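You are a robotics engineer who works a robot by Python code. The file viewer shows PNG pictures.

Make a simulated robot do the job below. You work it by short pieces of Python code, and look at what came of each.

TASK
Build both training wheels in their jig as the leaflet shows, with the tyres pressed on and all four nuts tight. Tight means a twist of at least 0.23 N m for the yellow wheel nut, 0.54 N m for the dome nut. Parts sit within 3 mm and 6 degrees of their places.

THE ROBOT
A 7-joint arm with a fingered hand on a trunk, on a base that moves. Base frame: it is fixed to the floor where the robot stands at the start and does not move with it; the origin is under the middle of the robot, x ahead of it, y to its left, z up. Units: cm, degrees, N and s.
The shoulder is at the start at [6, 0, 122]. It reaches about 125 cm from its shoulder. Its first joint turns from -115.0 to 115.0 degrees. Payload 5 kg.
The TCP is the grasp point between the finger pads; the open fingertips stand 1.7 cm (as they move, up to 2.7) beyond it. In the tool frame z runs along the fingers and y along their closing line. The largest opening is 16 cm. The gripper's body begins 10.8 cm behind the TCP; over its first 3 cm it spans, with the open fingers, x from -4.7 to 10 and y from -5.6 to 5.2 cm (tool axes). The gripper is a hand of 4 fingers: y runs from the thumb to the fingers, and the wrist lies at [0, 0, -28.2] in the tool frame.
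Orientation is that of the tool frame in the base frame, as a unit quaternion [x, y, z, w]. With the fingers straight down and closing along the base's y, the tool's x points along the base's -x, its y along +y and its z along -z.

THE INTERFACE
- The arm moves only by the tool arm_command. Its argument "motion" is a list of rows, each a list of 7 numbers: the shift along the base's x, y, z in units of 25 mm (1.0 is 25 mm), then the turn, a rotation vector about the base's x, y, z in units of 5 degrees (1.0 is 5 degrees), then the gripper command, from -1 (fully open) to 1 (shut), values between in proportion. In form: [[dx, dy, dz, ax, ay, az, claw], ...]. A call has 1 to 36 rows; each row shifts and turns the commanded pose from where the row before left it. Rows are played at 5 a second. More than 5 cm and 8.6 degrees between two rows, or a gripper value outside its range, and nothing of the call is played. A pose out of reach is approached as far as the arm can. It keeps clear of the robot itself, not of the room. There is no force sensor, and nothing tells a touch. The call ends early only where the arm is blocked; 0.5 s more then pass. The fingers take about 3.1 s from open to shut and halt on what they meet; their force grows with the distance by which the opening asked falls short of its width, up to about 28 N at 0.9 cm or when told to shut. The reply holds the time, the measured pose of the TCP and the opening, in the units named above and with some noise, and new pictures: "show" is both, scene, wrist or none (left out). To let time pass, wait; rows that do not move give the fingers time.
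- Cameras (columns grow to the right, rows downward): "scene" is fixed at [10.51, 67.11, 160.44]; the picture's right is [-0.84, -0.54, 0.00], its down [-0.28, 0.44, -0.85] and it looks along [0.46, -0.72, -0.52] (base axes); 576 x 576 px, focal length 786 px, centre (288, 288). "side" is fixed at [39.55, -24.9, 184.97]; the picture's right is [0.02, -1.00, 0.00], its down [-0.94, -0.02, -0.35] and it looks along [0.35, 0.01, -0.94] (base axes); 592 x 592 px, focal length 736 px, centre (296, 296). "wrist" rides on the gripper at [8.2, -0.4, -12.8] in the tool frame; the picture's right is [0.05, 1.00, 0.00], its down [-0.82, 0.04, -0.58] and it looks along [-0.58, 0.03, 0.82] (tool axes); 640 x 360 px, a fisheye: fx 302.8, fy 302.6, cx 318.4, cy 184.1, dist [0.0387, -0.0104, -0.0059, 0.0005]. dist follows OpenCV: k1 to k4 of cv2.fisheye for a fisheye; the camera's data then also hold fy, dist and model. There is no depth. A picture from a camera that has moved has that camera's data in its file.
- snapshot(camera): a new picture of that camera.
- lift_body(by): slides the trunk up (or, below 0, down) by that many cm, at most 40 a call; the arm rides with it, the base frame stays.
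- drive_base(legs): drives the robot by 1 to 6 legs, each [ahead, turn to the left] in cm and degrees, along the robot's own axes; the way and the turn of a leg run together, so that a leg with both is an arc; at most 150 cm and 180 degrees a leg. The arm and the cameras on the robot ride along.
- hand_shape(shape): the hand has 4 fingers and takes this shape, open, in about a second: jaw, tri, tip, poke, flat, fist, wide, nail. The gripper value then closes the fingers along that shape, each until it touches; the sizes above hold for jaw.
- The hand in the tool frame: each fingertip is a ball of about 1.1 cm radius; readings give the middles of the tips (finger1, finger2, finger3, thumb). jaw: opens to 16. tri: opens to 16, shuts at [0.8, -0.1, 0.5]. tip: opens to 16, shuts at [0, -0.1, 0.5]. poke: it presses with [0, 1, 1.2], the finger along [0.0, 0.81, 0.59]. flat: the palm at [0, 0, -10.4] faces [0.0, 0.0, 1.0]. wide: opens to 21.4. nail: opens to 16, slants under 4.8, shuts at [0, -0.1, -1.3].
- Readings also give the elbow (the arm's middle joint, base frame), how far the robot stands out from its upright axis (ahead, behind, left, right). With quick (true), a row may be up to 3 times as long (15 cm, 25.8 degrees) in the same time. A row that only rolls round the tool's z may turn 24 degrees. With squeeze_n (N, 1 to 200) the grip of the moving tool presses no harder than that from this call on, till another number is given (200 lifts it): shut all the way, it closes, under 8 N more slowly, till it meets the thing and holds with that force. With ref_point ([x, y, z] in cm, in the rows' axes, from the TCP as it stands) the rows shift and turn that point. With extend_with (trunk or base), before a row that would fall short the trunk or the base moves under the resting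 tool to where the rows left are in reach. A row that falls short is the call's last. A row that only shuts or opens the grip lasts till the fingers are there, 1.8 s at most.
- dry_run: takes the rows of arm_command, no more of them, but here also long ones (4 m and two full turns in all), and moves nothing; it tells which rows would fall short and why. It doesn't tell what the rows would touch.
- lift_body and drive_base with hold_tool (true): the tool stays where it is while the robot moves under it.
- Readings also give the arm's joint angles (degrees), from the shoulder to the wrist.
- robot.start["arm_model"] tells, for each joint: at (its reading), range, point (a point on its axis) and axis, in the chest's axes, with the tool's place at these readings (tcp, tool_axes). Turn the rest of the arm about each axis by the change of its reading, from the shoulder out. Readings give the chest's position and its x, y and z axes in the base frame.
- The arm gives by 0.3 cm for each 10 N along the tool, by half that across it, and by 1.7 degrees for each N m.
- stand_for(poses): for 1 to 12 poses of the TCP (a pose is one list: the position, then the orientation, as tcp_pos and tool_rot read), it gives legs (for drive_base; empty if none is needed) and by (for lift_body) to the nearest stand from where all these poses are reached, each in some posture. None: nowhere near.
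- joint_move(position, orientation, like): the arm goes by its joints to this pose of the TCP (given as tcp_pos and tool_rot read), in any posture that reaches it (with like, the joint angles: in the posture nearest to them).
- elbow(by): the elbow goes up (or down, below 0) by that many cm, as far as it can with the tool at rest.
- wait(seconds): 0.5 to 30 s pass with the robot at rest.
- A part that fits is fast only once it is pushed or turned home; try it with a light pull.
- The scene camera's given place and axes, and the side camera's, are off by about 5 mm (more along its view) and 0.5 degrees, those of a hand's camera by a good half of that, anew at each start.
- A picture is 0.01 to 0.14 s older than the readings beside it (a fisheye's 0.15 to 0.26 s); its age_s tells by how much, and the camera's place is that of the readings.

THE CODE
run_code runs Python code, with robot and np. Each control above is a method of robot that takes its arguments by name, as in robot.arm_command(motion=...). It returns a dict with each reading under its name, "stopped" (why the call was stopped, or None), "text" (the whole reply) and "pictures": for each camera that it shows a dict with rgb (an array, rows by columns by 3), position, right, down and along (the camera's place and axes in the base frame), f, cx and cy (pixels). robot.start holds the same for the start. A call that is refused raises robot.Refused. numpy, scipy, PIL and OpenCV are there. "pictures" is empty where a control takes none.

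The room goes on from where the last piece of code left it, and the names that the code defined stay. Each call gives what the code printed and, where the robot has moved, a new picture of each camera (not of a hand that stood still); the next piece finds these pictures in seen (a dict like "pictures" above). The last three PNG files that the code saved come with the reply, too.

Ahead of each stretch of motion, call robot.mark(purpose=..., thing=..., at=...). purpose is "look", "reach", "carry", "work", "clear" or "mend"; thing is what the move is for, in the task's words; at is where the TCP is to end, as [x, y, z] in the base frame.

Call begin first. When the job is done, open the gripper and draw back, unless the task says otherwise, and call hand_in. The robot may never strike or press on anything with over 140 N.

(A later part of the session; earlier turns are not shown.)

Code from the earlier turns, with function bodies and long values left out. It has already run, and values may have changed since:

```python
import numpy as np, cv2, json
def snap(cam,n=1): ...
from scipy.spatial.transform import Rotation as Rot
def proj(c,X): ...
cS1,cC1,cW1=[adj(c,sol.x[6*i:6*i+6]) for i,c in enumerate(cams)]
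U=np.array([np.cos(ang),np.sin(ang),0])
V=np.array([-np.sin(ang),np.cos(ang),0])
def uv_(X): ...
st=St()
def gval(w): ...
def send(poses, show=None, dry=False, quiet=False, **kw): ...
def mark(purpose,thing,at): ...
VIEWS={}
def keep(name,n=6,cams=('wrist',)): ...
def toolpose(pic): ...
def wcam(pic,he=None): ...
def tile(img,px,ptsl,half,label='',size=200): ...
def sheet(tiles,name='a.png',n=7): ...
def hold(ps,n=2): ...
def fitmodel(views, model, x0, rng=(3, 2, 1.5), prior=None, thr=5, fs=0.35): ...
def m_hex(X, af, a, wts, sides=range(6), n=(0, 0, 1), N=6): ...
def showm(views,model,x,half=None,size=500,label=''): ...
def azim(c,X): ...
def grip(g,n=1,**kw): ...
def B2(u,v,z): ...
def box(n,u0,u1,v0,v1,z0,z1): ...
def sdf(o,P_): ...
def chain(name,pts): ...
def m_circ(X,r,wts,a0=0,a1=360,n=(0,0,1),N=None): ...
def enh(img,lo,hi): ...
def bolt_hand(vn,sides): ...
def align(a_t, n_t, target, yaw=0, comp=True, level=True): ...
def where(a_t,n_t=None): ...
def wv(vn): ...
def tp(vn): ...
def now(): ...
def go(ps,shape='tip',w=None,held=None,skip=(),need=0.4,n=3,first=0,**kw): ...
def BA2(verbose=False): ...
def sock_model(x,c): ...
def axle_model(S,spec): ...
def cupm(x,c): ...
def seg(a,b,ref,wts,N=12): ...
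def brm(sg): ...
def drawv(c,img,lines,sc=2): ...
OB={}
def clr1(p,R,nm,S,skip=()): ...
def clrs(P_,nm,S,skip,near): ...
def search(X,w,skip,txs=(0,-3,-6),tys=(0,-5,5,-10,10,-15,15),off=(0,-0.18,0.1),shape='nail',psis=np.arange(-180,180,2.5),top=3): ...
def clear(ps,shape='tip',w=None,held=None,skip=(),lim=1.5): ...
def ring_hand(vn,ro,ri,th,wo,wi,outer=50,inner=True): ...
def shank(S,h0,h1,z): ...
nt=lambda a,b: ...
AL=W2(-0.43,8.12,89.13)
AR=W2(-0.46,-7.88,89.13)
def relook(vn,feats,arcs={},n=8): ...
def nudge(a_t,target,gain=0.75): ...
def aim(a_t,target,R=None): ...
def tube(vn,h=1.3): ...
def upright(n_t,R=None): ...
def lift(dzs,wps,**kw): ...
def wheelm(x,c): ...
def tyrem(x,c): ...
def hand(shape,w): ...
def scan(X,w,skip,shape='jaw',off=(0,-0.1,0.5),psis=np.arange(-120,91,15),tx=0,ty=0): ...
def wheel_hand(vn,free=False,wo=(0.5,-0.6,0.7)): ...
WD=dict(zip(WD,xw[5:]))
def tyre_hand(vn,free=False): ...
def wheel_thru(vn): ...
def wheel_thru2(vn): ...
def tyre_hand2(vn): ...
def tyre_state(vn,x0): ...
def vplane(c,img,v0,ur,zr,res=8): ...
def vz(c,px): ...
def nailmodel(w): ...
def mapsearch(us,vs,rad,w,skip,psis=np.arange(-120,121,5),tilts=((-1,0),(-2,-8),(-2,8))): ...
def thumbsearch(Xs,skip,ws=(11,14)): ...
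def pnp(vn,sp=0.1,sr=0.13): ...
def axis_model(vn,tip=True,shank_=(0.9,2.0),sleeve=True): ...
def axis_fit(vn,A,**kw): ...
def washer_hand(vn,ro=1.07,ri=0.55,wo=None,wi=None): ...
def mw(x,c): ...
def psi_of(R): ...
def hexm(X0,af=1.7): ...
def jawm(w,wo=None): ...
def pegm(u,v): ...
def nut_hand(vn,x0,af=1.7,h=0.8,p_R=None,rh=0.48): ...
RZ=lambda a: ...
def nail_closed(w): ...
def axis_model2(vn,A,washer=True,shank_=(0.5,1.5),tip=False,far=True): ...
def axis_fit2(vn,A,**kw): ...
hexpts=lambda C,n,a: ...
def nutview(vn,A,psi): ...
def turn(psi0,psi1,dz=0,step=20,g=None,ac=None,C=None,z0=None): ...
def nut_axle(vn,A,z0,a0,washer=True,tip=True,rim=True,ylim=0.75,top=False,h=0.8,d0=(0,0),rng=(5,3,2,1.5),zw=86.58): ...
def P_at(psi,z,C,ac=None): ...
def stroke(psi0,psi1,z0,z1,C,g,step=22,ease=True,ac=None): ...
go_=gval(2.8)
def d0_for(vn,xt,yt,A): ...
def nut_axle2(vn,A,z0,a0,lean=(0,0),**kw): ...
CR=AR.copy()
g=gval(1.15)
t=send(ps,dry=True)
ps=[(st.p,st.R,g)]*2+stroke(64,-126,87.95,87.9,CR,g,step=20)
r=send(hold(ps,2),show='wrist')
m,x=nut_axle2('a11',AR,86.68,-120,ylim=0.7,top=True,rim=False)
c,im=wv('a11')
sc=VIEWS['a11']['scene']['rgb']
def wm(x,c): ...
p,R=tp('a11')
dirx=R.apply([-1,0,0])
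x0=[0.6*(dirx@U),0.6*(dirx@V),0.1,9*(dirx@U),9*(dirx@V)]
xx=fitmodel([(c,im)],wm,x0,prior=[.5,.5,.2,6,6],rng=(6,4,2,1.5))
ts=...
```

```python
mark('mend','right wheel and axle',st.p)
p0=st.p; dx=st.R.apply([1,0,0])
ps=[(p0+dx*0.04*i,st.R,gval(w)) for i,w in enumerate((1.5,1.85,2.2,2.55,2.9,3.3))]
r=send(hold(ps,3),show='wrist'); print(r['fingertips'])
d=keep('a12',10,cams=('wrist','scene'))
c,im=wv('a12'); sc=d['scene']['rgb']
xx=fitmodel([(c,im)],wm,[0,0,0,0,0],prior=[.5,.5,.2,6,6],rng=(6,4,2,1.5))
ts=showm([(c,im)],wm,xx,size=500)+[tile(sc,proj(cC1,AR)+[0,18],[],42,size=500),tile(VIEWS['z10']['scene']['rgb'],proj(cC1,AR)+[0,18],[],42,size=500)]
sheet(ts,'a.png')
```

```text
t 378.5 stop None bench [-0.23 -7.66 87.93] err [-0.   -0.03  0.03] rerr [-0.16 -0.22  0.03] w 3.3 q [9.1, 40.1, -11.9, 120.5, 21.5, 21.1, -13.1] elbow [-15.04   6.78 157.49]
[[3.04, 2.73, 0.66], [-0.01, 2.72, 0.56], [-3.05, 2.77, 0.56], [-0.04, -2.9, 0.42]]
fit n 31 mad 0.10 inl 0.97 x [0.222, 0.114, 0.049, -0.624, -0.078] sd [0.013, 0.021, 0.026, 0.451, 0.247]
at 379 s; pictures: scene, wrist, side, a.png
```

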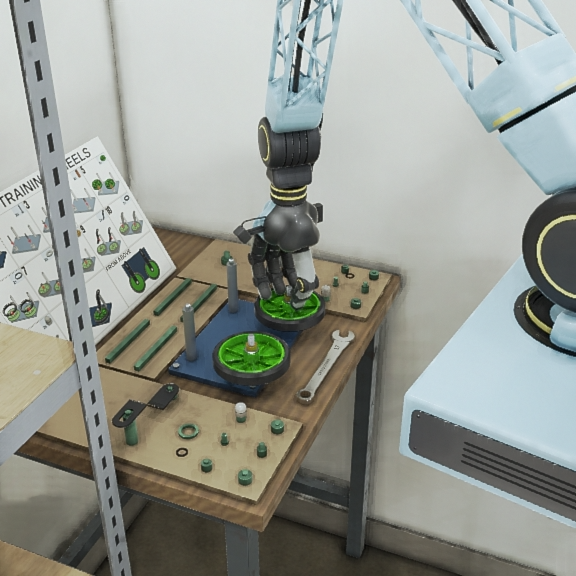

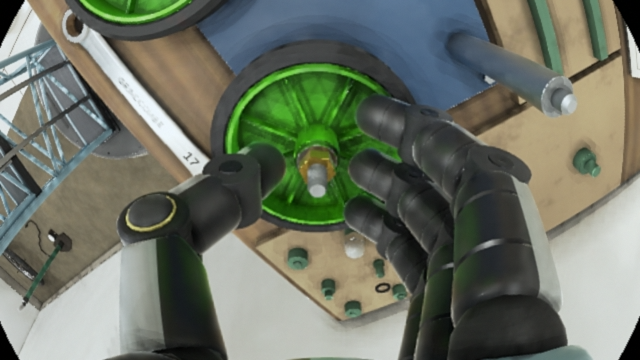

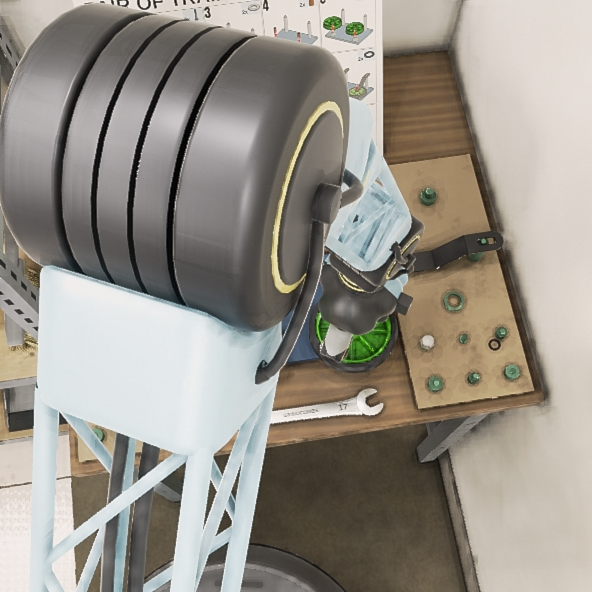

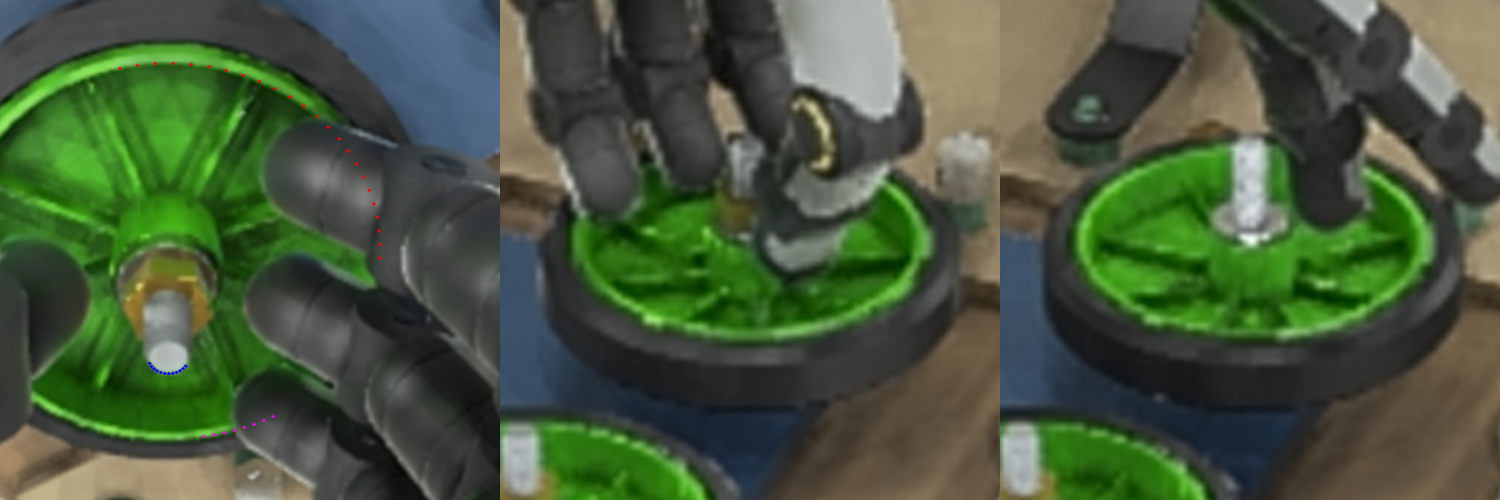

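```python
ts=[]
for vn,A,z,a,d0 in (('a12',AR,86.62,-98,(0.2,0.12)),('z6',AL,86.6,-102,(0,0))):
    m,x=nut_axle(vn,A,z,a,d0=d0,ylim=1.1,top=True,rim=True)
    c,im=wv(vn); px=proj(c,A*[1,1,0]+[0,0,87.6]+x[0]*U+x[1]*V)
    ts+=[tile(im,px,[proj(c,a[0]) for a in m(x,0)],30,vn,size=400),tile(im,px,[],30,vn,size=400)]
sheet(ts,'a.png',4)
```

```text
fit n 95 mad 0.19 inl 0.82 x [0.214, 0.135, 0.083, 86.703, -105.054, -0.053, -0.061, -0.004, -0.006, 0.015, 0.02] sd [0.021, 0.03, 0.074, 0.031, 2.166, 0.521, 0.755, 0.016, 0.024, 0.027, 0.021]
nut bottom 86.70 corner -105.1 lean [-0.1 -0.1] axle in tool [-0.08  0.04] tcp z over hub 1.47
fit n 94 mad 0.16 inl 0.90 x [0.024, 0.056, -0.031, 86.636, -102.742, -0.283, -0.068, 0.068, 0.107, 0.07, 0.075] sd [0.024, 0.031, 0.056, 0.044, 1.703, 0.552, 0.673, 0.02, 0.028, 0.024, 0.026]
nut bottom 86.64 corner -102.7 lean [-0.3 -0.1] axle in tool [ 0.02 -0.03] tcp z over hub 1.47
at 379 s; pictures: a.png
```

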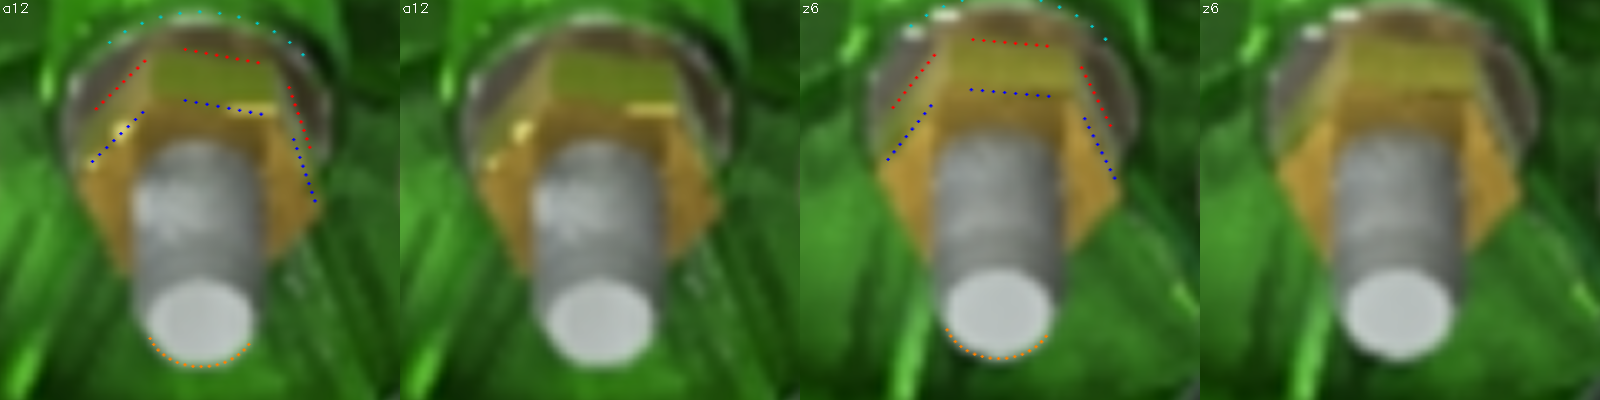

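```python
def m_sph(c,X,r,a0,a1,N=16):
    d=X-c['pos']; D=np.linalg.norm(d); d=d/D; e1=c['R'][:,0]-d*(c['R'][:,0]@d); e1/=np.linalg.norm(e1); e2=np.cross(d,e1)
    th=np.radians(np.linspace(a0,a1,N)); rr=r*np.sqrt(1-(r/D)**2); C=X-d*r*r/D
    P_=C+rr*(np.cos(th)[:,None]*e1+np.sin(th)[:,None]*e2); T_=-np.sin(th)[:,None]*e1+np.cos(th)[:,None]*e2
    return (P_,T_,np.tile(C,(N,1)),None)
ts=[]
for vn in ('y11','a1','x1','y1','a12','z2'):
    p,R=tp(vn); ft=np.array(VIEWS[vn]['r']['fingertips']); ft[:,0]=[3,0,-3,0]; nail=VIEWS[vn]['r']['shape']=='nail'
    def mb(x,c): return [m_sph(c,p+R.apply(ft[1]+[x[0],x[1],0]),x[4],110 if nail else 125,235 if nail else 275),m_sph(c,p+R.apply(ft[3]+[x[2],x[3],0]),x[5],-50 if nail else -95,70 if nail else 50)]
    x=fitmodel([wv(vn)],mb,[0,0,0,0,1.1,1.3],prior=[.3,.3,.3,.3,.03,.03],rng=(4,2,1.5),thr=3)
    ts+=showm([wv(vn)],mb,x,size=400)
sheet(ts,'a.png',3)
```

```text
fit n 29 mad 0.25 inl 0.93 x [0.027, 0.012, 0.15, -0.068, 0.972, 1.299] sd [0.018, 0.037, 0.017, 0.044, 0.03, 0.029]
fit n 30 mad 0.12 inl 0.90 x [0.031, -0.069, 0.171, 0.006, 0.908, 1.282] sd [0.016, 0.034, 0.023, 0.043, 0.03, 0.037]
fit n 31 mad 0.14 inl 0.94 x [0.06, 0.003, 0.055, 0.02, 0.986, 1.241] sd [0.014, 0.031, 0.027, 0.048, 0.025, 0.043]
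fit n 32 mad 0.13 inl 0.94 x [0.137, 0.099, 0.063, -0.112, 1.024, 1.267] sd [0.015, 0.025, 0.017, 0.025, 0.019, 0.02]
fit n 31 mad 0.14 inl 0.94 x [0.138, -0.059, 0.094, 0.029, 1.044, 1.215] sd [0.014, 0.026, 0.018, 0.029, 0.018, 0.022]
fit n 30 mad 0.21 inl 0.90 x [-0.031, 0.219, 0.086, -0.078, 1.101, 1.253] sd [0.016, 0.028, 0.027, 0.029, 0.018, 0.028]
at 379 s; pictures: a.png
```

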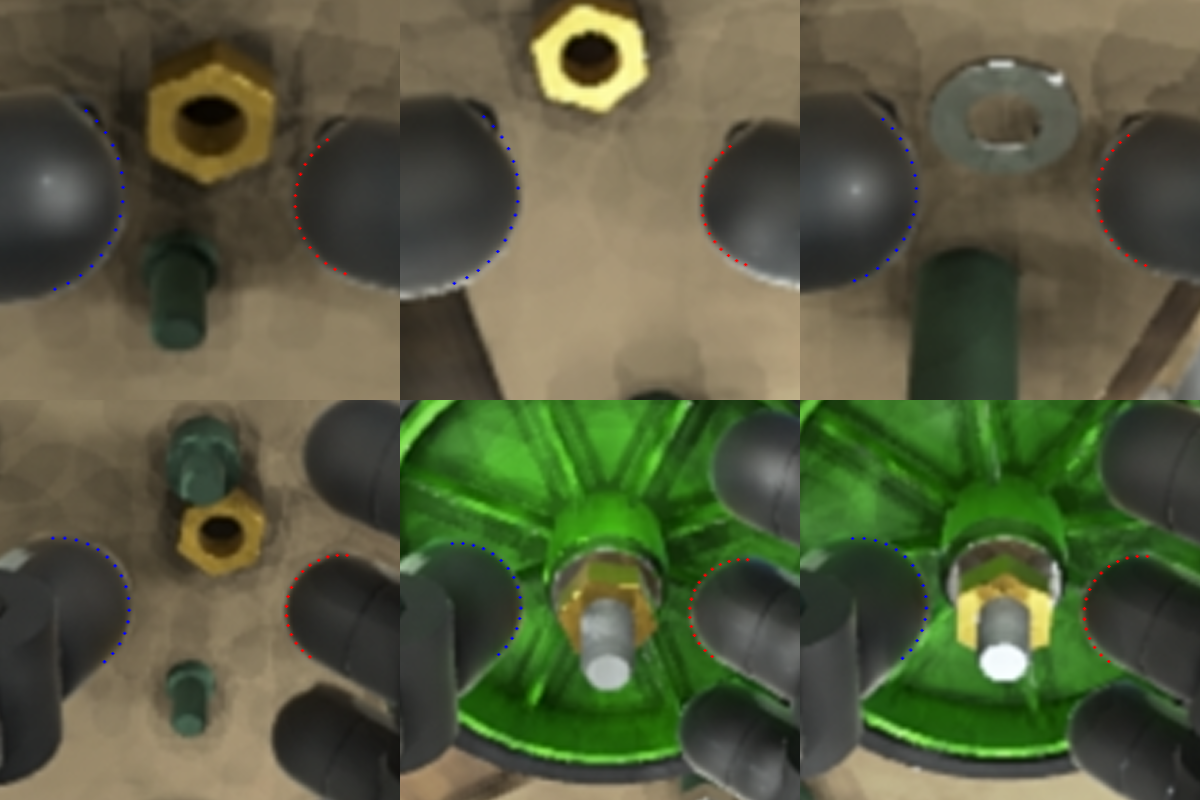

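```python
a_n=np.array([-0.05,-0.18,0]); CR=AR+0.05*U+0.02*V
OB['nutR']=('c',uv_(AR*[1,1,0]+[0,0,87.5]),1.09,0.0)
r=send([(st.p+[0,0,0.45],st.R,st.g),(st.p+[0,0,0.85],st.R,st.g)],quiet=True)
r=robot.hand_shape(shape='nail'); st.last=r; st.g=-1
mark('work','yellow wheel nut',P_at(-165,86.9,CR,a_n)[0])
gn=gval(2.4)
psis=np.linspace(-126,-165,13)[1:]
ps=[P_at(a,88.75,CR,a_n)+(gn,) for a in psis]+[P_at(-165,z,CR,a_n)+(gn,) for z in (88.6,88.3,87.7,87.2,86.9)]
print(min(clr1(p,R,*hand('tip' if i<12 else 'nail',max(2.4,16-0.95*i)),('axleR','hubR','nutR'))[0] for i,(p,R,_) in enumerate(ps)))
r=send(hold(ps,2),show='wrist',squeeze_n=200); print(r['fingertips'],r["joints allow a turn about the tool's z of"])
d=keep('a13',10,cams=('wrist','scene'))
m,x=nut_axle('a13',AR,86.7,-165,d0=d0_for('a13',0.05,-0.12,AR),ylim=1.1,top=True)
sheet([tile(wv('a13')[1],np.array([316,182]),[proj(wv('a13')[0],a[0]) for a in m(x,0)],40,size=600)],'a.png')
```

```text
(0.9, 'asmR', 'f2')
t 384.2 stop None bench [-0.5  -8.24 86.81] err [-0.15 -0.25 -0.09] rerr [-0.17 -0.23  0.35] w 2.4 q [3.6, 42.4, -19.1, 120.1, 35.1, 22.6, 13.2] elbow [-12.8    9.07 156.1 ]
[[3.06, 12.41, -1.5], [-0.02, 2.18, -1.25], [-3.01, 12.47, -1.51], [-0.01, -2.48, -1.39]] [190.0, -280.0]
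fit n 85 mad 0.12 inl 0.93 x [-0.015, -0.095, -0.03, 86.617, -160.464, 0.652, 0.034, 0.076, -0.021, 0.075, 0.002] sd [0.032, 0.016, 0.052, 0.035, 1.661, 0.773, 0.408, 0.028, 0.019, 0.024, 0.022]
nut bottom 86.62 corner -160.5 lean [0.7 0. ] axle in tool [ 0.1  -0.24] tcp z over hub 0.46
at 384 s; pictures: scene, wrist, side, a.png
```

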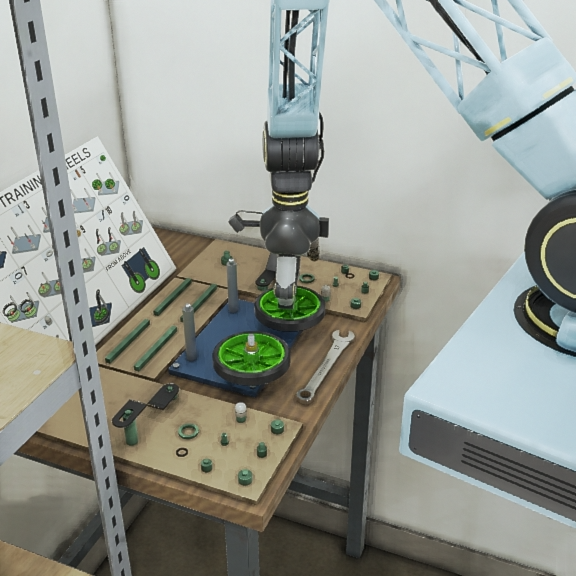

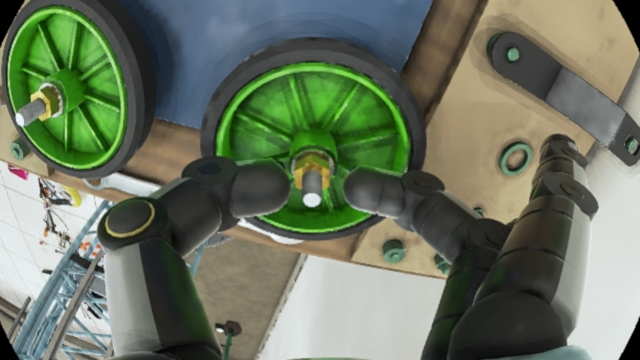

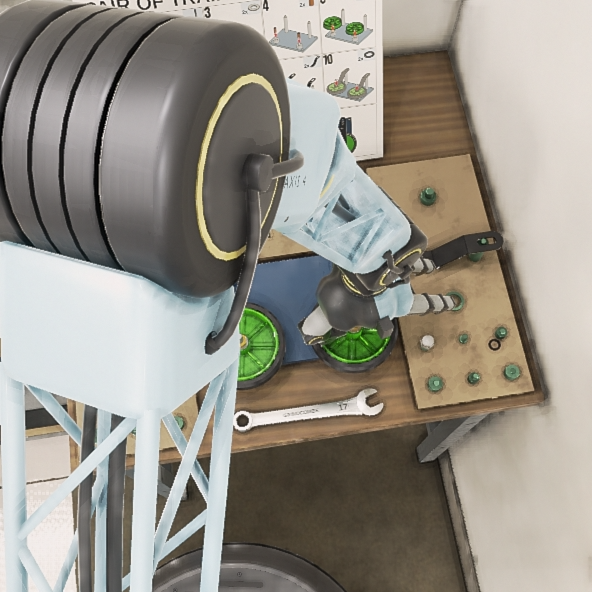

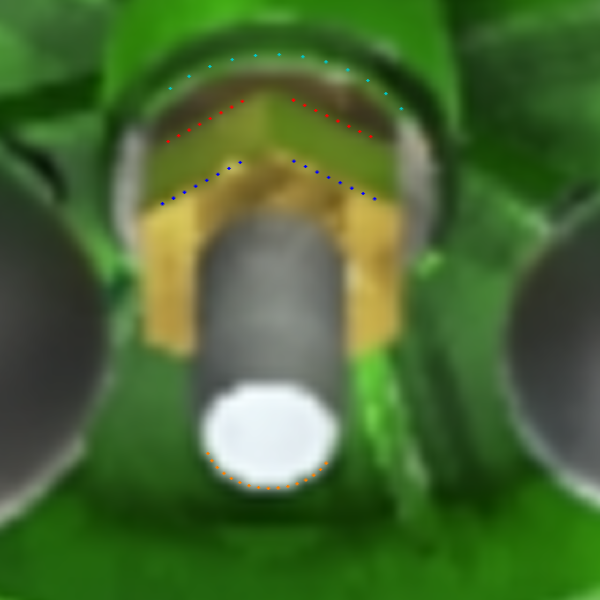

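```python
p1,R1=P_at(-162,86.9,CR,a_n); p1=p1+R1.apply([0,-0.06,0])
ps=[(p1,R1,st.g),(p1,R1,1.0),(p1,R1,1.0),(p1,R1,1.0)]
r=send(ps,squeeze_n=10); print(r['fingertips'])
ps=stroke(-162,-262,86.9,86.88,CR,1.0,step=17,ac=a_n)
nm,S=nail_closed(1.1); print(min(clr1(p,R,nm,S,('axleR','hubR','nutR','asmR'))[0] for p,R,_ in ps))
r=send(hold(ps,2),show='wrist'); print(r['fingertips'])
d=keep('a14',10,cams=('wrist','scene'))
m,x=nut_axle('a14',AR,86.62,-262,d0=d0_for('a14',0.05,-0.12,AR),ylim=0.75,top=False)
sheet([tile(wv('a14')[1],np.array([316,182]),[proj(wv('a14')[0],a[0]) for a in m(x,0)],40,size=600),tile(d['scene']['rgb'],proj(cC1,AR)+[0,18],[],42,size=600)],'a.png')
```

```text
t 386.3 stop None bench [-0.41 -7.97 86.94] err [-0.08 -0.03  0.04] rerr [ 0.05 -0.22  0.07] w 0.85 q [4.0, 42.2, -18.5, 120.2, 34.1, 22.5, 11.4] elbow [-12.62   8.9  156.24]
[[2.96, 10.61, -0.12], [-0.06, 1.39, -1.15], [-2.98, 10.88, -0.33], [-0.01, -1.91, -1.45]]
(1.42, 'domeR', 'idle')
t 388.2 stop None bench [-0.49 -7.89 86.86] err [ 0.09  0.06 -0.02] rerr [-0.04 -0.28 -0.32] w 0.79 q [-13.4, 49.2, -40.1, 120.5, 61.6, 33.5, 89.4] elbow [ -7.89  18.99 152.53]
[[3.04, 9.65, 0.47], [-0.06, 1.39, -1.15], [-2.94, 9.49, 0.33], [-0.01, -1.91, -1.45]]
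fit n 71 mad 0.12 inl 0.96 x [0.126, -0.014, -0.084, 86.6, -262.649, 0.326, -0.487, -0.016, -0.161, -0.011, -0.132] sd [0.017, 0.045, 0.085, 0.054, 2.082, 0.405, 1.255, 0.02, 0.037, 0.023, 0.03]
nut bottom 86.60 corner -262.6 lean [ 0.3 -0.5] axle in tool [ 0.03 -0.16] tcp z over hub 0.56
at 388 s; pictures: scene, wrist, side, a.png
```

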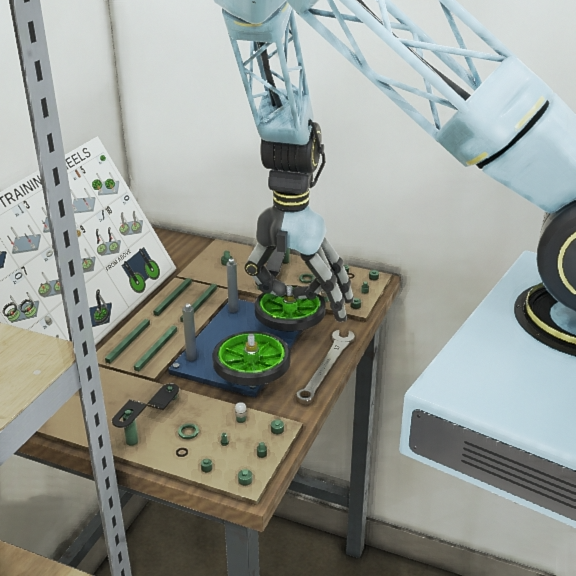

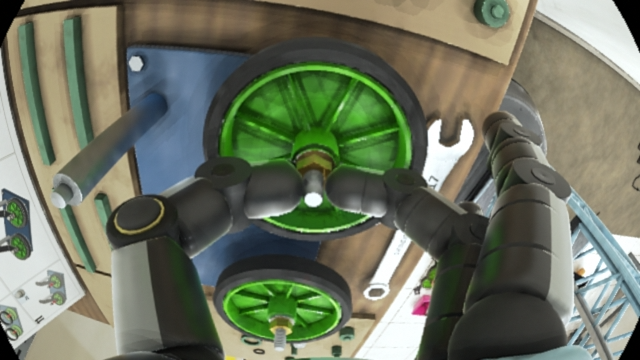

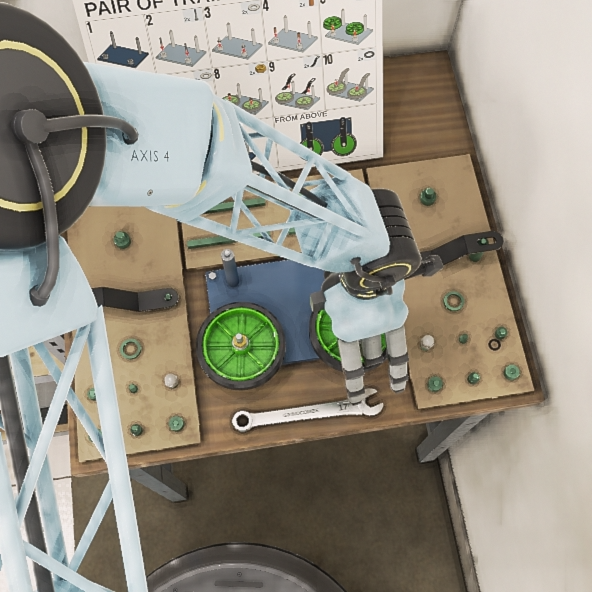

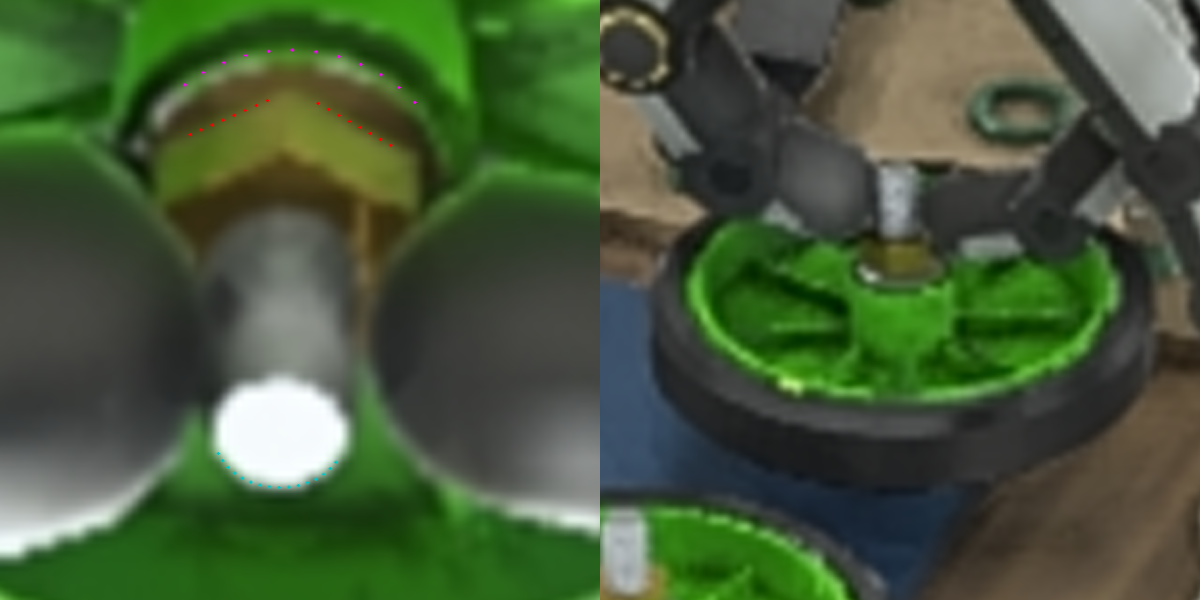

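```python
gn=gval(2.3)
ps=[(st.p,st.R,gn)]+stroke(-262,-142.5,86.88,86.88,CR,gn,step=22,ac=a_n)
r=send(ps,quiet=True,squeeze_n=14)
ps=[(st.p,st.R,1.0)]*2+stroke(-142.5,-222,86.88,86.86,CR,1.0,step=16,ac=a_n)
r=send(hold(ps,2),show='wrist'); print(r['fingertips'])
d=keep('a15',10,cams=('wrist','scene'))
m,x=nut_axle('a15',AR,86.6,-222,d0=d0_for('a15',0.05,-0.12,AR),ylim=0.75,top=False)
sheet([tile(wv('a15')[1],np.array([316,182]),[proj(wv('a15')[0],a[0]) for a in m(x,0)],40,size=600),tile(d['scene']['rgb'],proj(cC1,AR)+[0,18],[],42,size=600)],'a.png')
```

```text
t 394.4 stop None bench [-0.45 -8.07 86.78] err [ 0.05 -0.04 -0.08] rerr [ 0.04 -0.09  0.  ] w 0.74 q [-7.1, 45.8, -32.2, 120.3, 52.7, 28.9, 55.8] elbow [ -9.73  14.7  154.03]
[[2.96, 10.33, 0.07], [-0.06, 1.39, -1.1], [-2.91, 10.37, 0.08], [0.01, -1.95, -1.39]]
fit n 70 mad 0.12 inl 0.93 x [0.16, -0.129, -0.103, 85.821, -216.596, -0.063, -0.353, 0.016, -0.094, 0.043, -0.075] sd [0.033, 0.028, 0.073, 0.078, 3.262, 0.86, 0.857, 0.028, 0.027, 0.027, 0.027]
nut bottom 85.82 corner -216.6 lean [-0.1 -0.4] axle in tool [ 0.07 -0.15] tcp z over hub 0.50
at 394 s; pictures: scene, wrist, side, a.png
```

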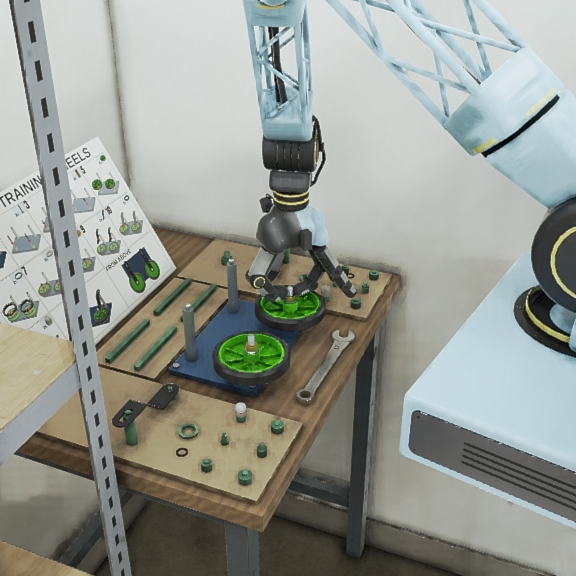

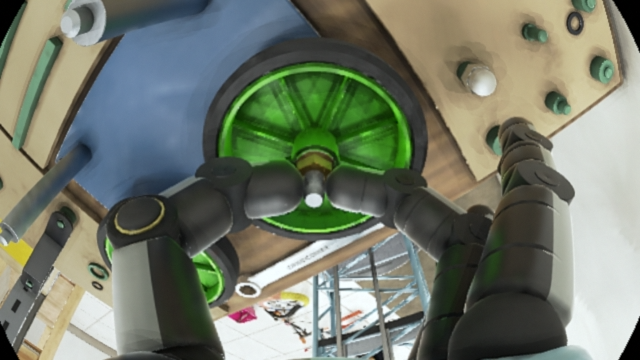

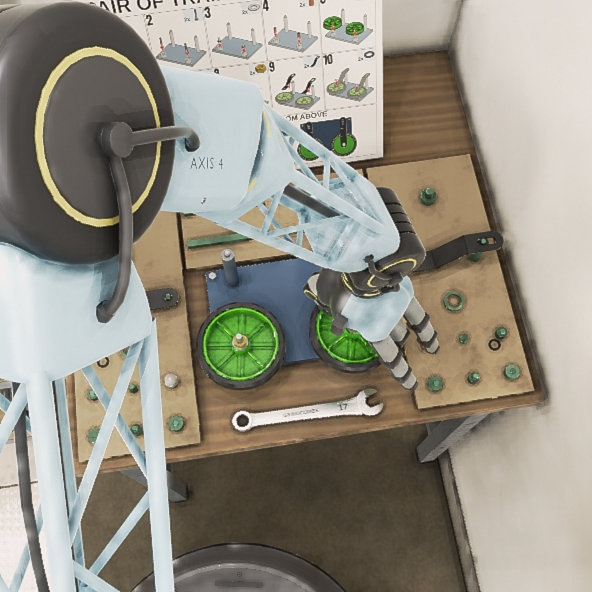

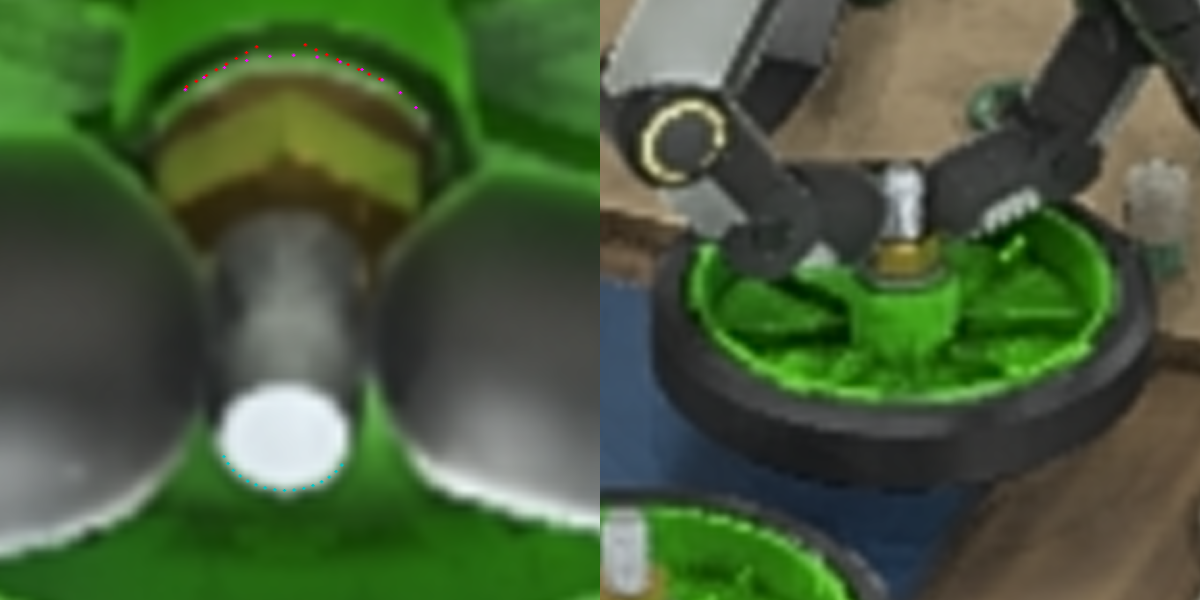

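```python
def nut_lag(vn,ztop=-0.56,y0=-0.14,a0=0):
    p,R=toolpose(VIEWS[vn]['wrist']); c=wcam(VIEWS[vn]['wrist']); im=VIEWS[vn]['wrist']['rgb']; n=R.apply([0,0,-1.]); ps_=psi_of(R)
    def m(x,c):
        C=p+R.apply([x[0],x[1],ztop]); P_,T_,ref,_=m_hex(C,1.7,ps_+x[2],None,(2,3),n,N=9)
        Pb,Tb,refb,_=m_hex(C-n*0.8,1.7,ps_+x[2],None,(2,3),n,N=9)
        return [(P_,T_,ref,(0.3,1,0.0)),(Pb,Tb,refb,(0,-1,0.7))]
    x=fitmodel([(c,im)],m,[0.05,y0,a0],prior=[.15,.15,15],rng=(3,2,1.5),thr=2.5)
    return x,tile(im,np.array([316,178]),[proj(c,a[0]) for a in m(x,c)],34,'%s lag %.1f'%(vn,x[2]),size=400)
def twist(r):
    e=(Rot.from_quat(r['tool_rot'])*st.R.inv()).as_rotvec(degrees=True); return e
ts=[nut_lag('a15')[1]]
psi=-222
r=grip(1.0,3,squeeze_n=200); print(r['fingertips'],twist(r)); keep('a16',6); ts.append(nut_lag('a16')[1])
for k in range(2):
    ps=stroke(psi,psi-12,86.86,86.86,CR,1.0,step=6,ease=False,ac=a_n); psi-=12
    r=send(hold(ps,2),show='wrist'); print(psi,r['fingertips'],twist(r))
    vn='a17_%d'%k; keep(vn,6); x,t=nut_lag(vn); ts.append(t)
    if abs(x[2])>4: break
sheet(ts,'a.png',4)
```

```text
fit n 36 mad 0.09 inl 0.97 x [0.09, -0.14, 1.427] sd [0.005, 0.009, 1.387]
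t 395.5 stop None bench [-0.6  -7.95 87.01] err [-0.12  0.06  0.15] rerr [ 0.1  -0.15  0.13] w 0.51 q [-7.1, 45.8, -32.2, 120.3, 52.7, 28.9, 55.7] elbow [ -9.73  14.7  154.03]
[[2.97, 9.7, 0.27], [-0.06, 1.39, -1.1], [-2.97, 10.78, -0.25], [-0.04, -1.82, -1.29]] [ 0.08 -0.14  0.03]
fit n 36 mad 0.17 inl 1.00 x [0.121, -0.136, 0.611] sd [0.006, 0.01, 1.528]
t 396.4 stop None bench [-0.4  -7.98 86.96] err [0.12 0.05 0.1 ] rerr [0.01 0.08 0.34] w 0.43 q [-9.3, 46.8, -35.0, 120.2, 54.9, 30.5, 65.9] elbow [ -8.9   15.88 153.63]
-234 [[2.96, 9.43, 0.48], [0.06, 1.29, -1.07], [-3.01, 9.53, 0.45], [-0.04, -1.82, -1.29]] [-0.11  0.04  0.36]
fit n 36 mad 0.16 inl 1.00 x [0.123, -0.168, 1.218] sd [0.006, 0.01, 1.568]
t 397.3 stop None bench [-0.52 -7.91 87.  ] err [0.02 0.07 0.14] rerr [ 0.08 -0.01  0.37] w 0.41 q [-11.5, 48.1, -37.8, 120.3, 58.5, 32.4, 75.1] elbow [ -8.65  17.44 152.86]
-246 [[2.96, 9.43, 0.48], [0.03, 1.17, -1.05], [-3.01, 9.53, 0.45], [-0.03, -1.7, -1.3]] [ 0.1  -0.05  0.35]
fit n 36 mad 0.14 inl 0.94 x [0.135, -0.168, -0.98] sd [0.006, 0.01, 1.625]
at 397 s; pictures: scene, wrist, side, a.png
```

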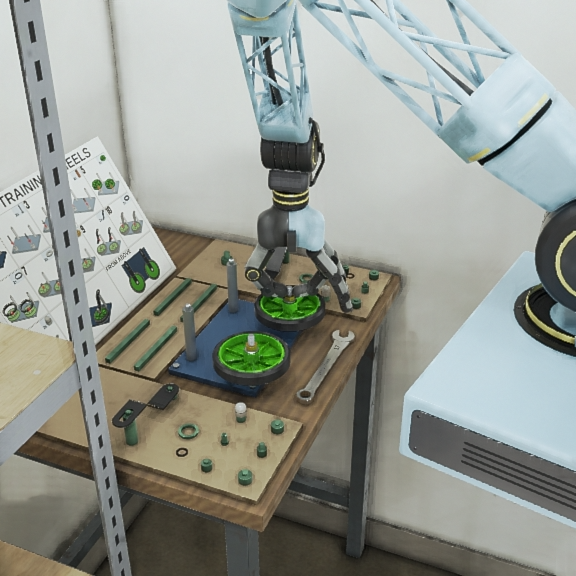

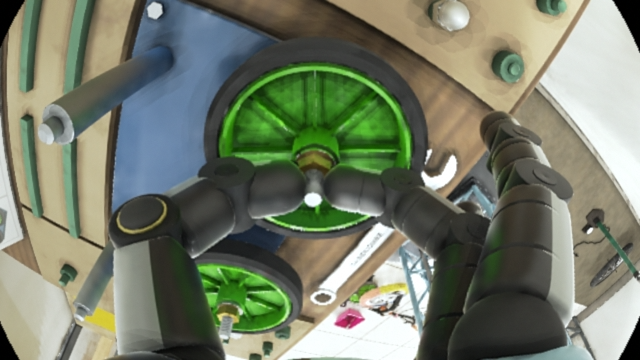

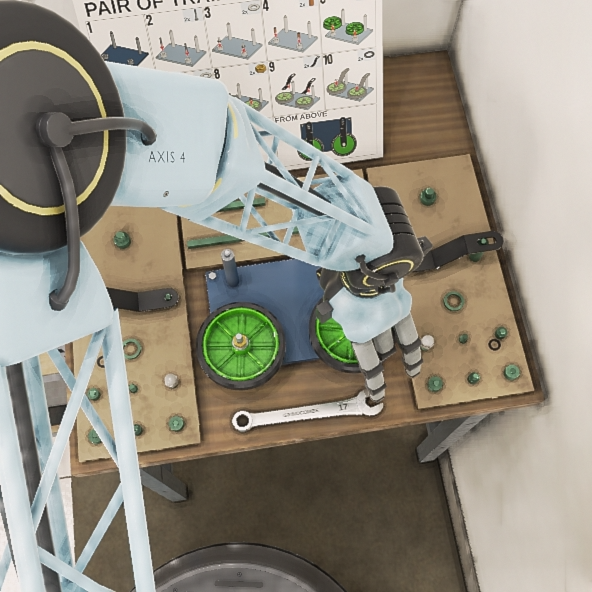

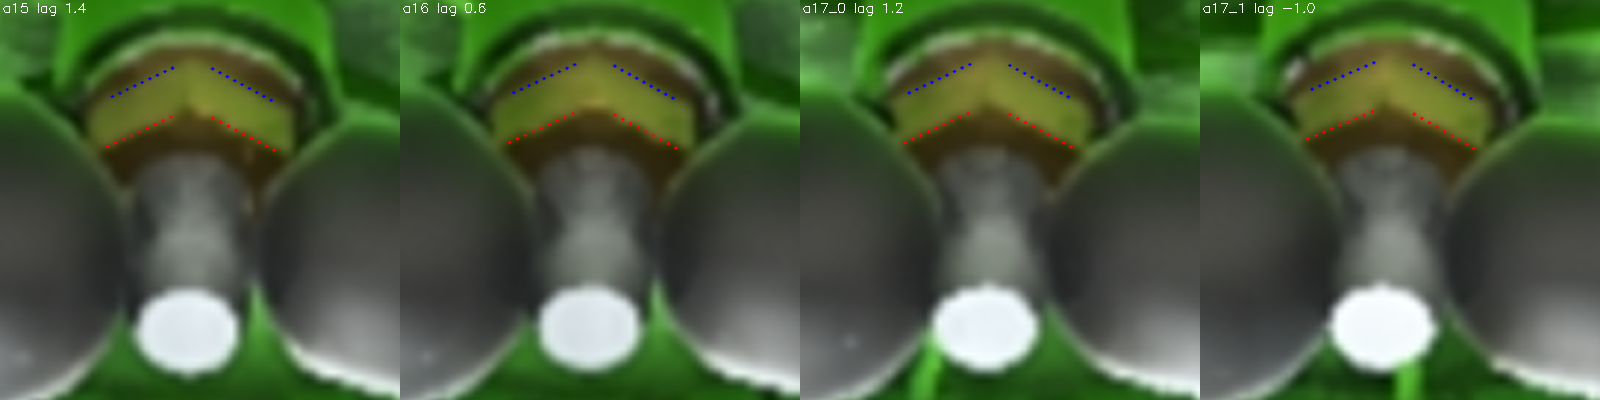

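```python
def topview(vn,A,z,half=6.5,size=400):
    c=wcam(VIEWS[vn]['wrist']); im=VIEWS[vn]['wrist']['rgb']
    s=np.linspace(-half,half,size); uu,vv=np.meshgrid(-s,-s,indexing='ij')
    X=A*[1,1,0]+uu[...,None]*U+vv[...,None]*V+[0,0,z]
    px=proj(c,X).astype(np.float32); o=cv2.remap(im,px[...,0],px[...,1],cv2.INTER_CUBIC)
    cv2.putText(o,vn,(2,12),0,0.45,(255,255,255),1); return o
sheet([topview(v,AR,85.2) for v in ('a8','a12','a13','a14','a15','a16','a17_0','a17_1')],'a.png',4)
```

```text
at 397 s; pictures: a.png
```

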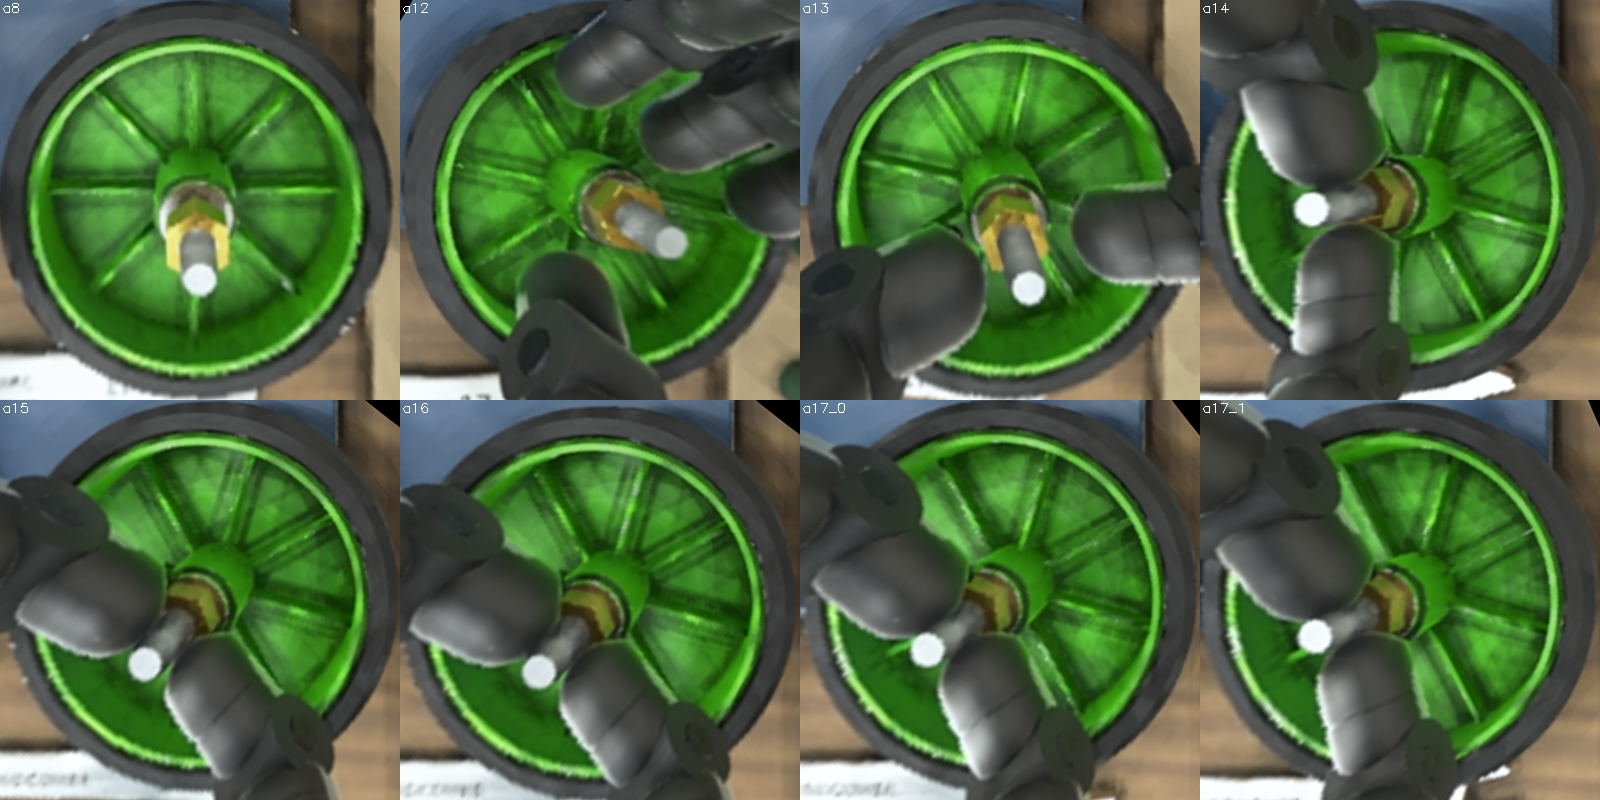

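```python
ts=[]
for k in range(2,6):
    ps=stroke(psi,psi-12,86.86,86.86,CR,1.0,step=6,ease=False,ac=a_n); psi-=12
    r=send(hold(ps,2),show='wrist'); tw=twist(r); print(psi,r['fingertips'],tw)
    vn='a17_%d'%k; keep(vn,6); x,t=nut_lag(vn); ts.append(t)
    if abs(x[2])>4 or tw[2]>0.7 or abs(x[0]-0.12)>0.15: break
sheet(ts,'a.png',4)
```

```text
t 398.2 stop None bench [-0.45 -7.82 87.09] err [0.1  0.15 0.23] rerr [ 0.18 -0.09  0.32] w 0.39 q [-13.1, 49.0, -39.8, 120.4, 60.8, 33.7, 85.3] elbow [ -8.23  18.67 152.4 ]
-258 [[2.96, 9.43, 0.48], [0.03, 1.17, -1.05], [-3.01, 9.53, 0.45], [0.0, -1.81, -1.35]] [ 0.03 -0.16  0.47]
fit n 36 mad 0.16 inl 1.00 x [0.138, -0.181, 1.636] sd [0.006, 0.01, 1.479]
t 399.1 stop None bench [-0.68 -7.9  87.02] err [-0.09 -0.01  0.16] rerr [ 0.07 -0.17  0.24] w 0.37 q [-14.7, 50.0, -41.9, 120.5, 62.8, 35.2, 96.0] elbow [ -7.57  19.47 151.49]
-270 [[2.96, 9.43, 0.48], [0.03, 1.17, -1.05], [-3.01, 9.53, 0.45], [0.0, -1.81, -1.35]] [ 0.09 -0.07  0.28]
fit n 36 mad 0.13 inl 1.00 x [0.147, -0.19, 1.752] sd [0.006, 0.01, 1.514]
t 400.0 stop None bench [-0.59 -7.81 87.07] err [-0.    0.06  0.21] rerr [ 0.   -0.31  0.29] w 0.34 q [-16.0, 50.9, -43.6, 120.6, 64.8, 36.4, 106.6] elbow [ -6.97  20.28 150.96]
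-282 [[2.96, 9.43, 0.48], [0.03, 1.17, -1.05], [-3.01, 9.53, 0.45], [0.0, -1.81, -1.35]] [-0.09 -0.24  0.19]
fit n 36 mad 0.13 inl 1.00 x [0.144, -0.189, 1.196] sd [0.006, 0.01, 1.488]
t 400.9 stop None bench [-0.77 -7.85 87.05] err [-0.17 -0.05  0.19] rerr [0.24 0.16 0.25] w 0.39 q [-18.1, 52.5, -46.4, 120.3, 66.2, 38.9, 117.9] elbow [ -6.46  21.74 150.08]
-294 [[2.96, 9.43, 0.48], [-0.02, 1.02, -1.34], [-3.02, 9.3, 0.31], [0.07, -1.51, -1.46]] [0.11 0.23 0.4 ]
fit n 32 mad 0.12 inl 0.97 x [0.064, -0.115, 2.284] sd [0.006, 0.01, 1.385]
at 401 s; pictures: scene, wrist, side, a.png
```

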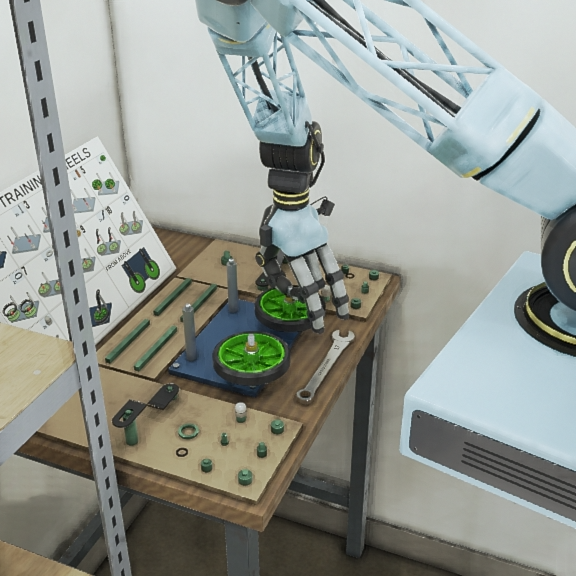

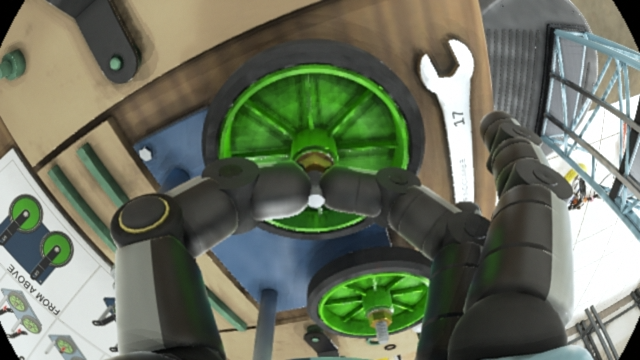

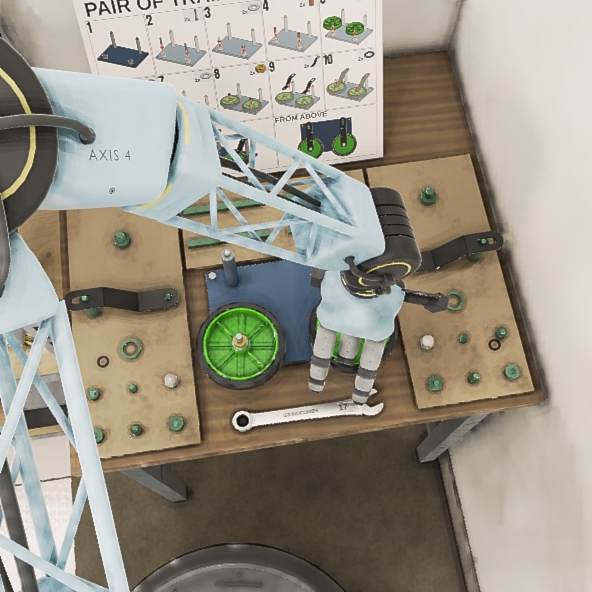

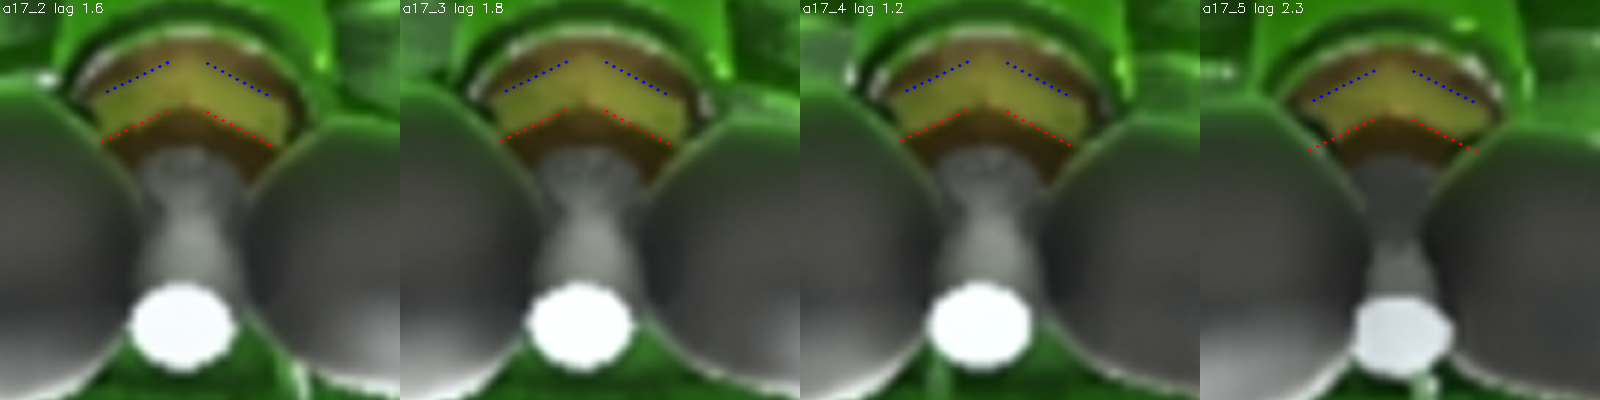

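```python
r=grip(gval(2.4),3); print(r['fingertips'],twist(r))
d=keep('a18',12,cams=('wrist','scene'))
ts=[]
for vn,A,z,a in (('a13',AR,86.62,-160.5),('a18',AR,86.58,-292)):
    m,x=nut_axle(vn,A,z,a,d0=d0_for(vn,0.08,-0.18,A),ylim=1.1,top=True,rim=True,rng=(3,2,1.5))
    c,im=wv(vn); px=proj(c,A*[1,1,0]+[0,0,87.8]+x[0]*U+x[1]*V)
    ts+=[tile(im,px,[proj(c,a[0]) for a in m(x,0)],33,vn,size=400),tile(im,px,[],33,vn,size=400)]
ts+=[tile(VIEWS[v]['scene']['rgb'],proj(cC1,AR)+[0,9],[],14,v,size=400) for v in ('a8','a14','a15','a18')]
sheet(ts,'a.png',4)
```

```text
t 403.0 stop None bench [-0.66 -7.85 86.99] err [-0.06 -0.02  0.13] rerr [ 0.15 -0.1   0.11] w 2.45 q [-17.8, 52.5, -46.0, 120.5, 66.9, 38.5, 117.4] elbow [ -6.49  21.99 150.05]
[[3.04, 12.32, -1.37], [-0.01, 2.31, -1.2], [-2.94, 11.97, -0.95], [0.01, -2.54, -1.37]] [ 0.07 -0.09  0.17]
fit n 85 mad 0.12 inl 0.93 x [-0.015, -0.095, -0.029, 86.617, -160.405, 0.662, 0.039, 0.076, -0.021, 0.075, 0.002] sd [0.032, 0.016, 0.053, 0.034, 1.65, 0.771, 0.408, 0.028, 0.019, 0.023, 0.022]
nut bottom 86.62 corner -160.4 lean [0.7 0. ] axle in tool [ 0.1  -0.24] tcp z over hub 0.46
fit n 79 mad 0.15 inl 0.90 x [-0.068, 0.045, 0.109, 86.498, -287.151, 0.625, -0.85, -0.034, -0.138, -0.017, -0.123] sd [0.03, 0.061, 0.107, 0.038, 1.783, 0.829, 0.953, 0.029, 0.046, 0.026, 0.027]
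nut bottom 86.50 corner -287.2 lean [ 0.6 -0.9] axle in tool [-0.07 -0.12] tcp z over hub 0.50
at 403 s; pictures: scene, wrist, side, a.png
```

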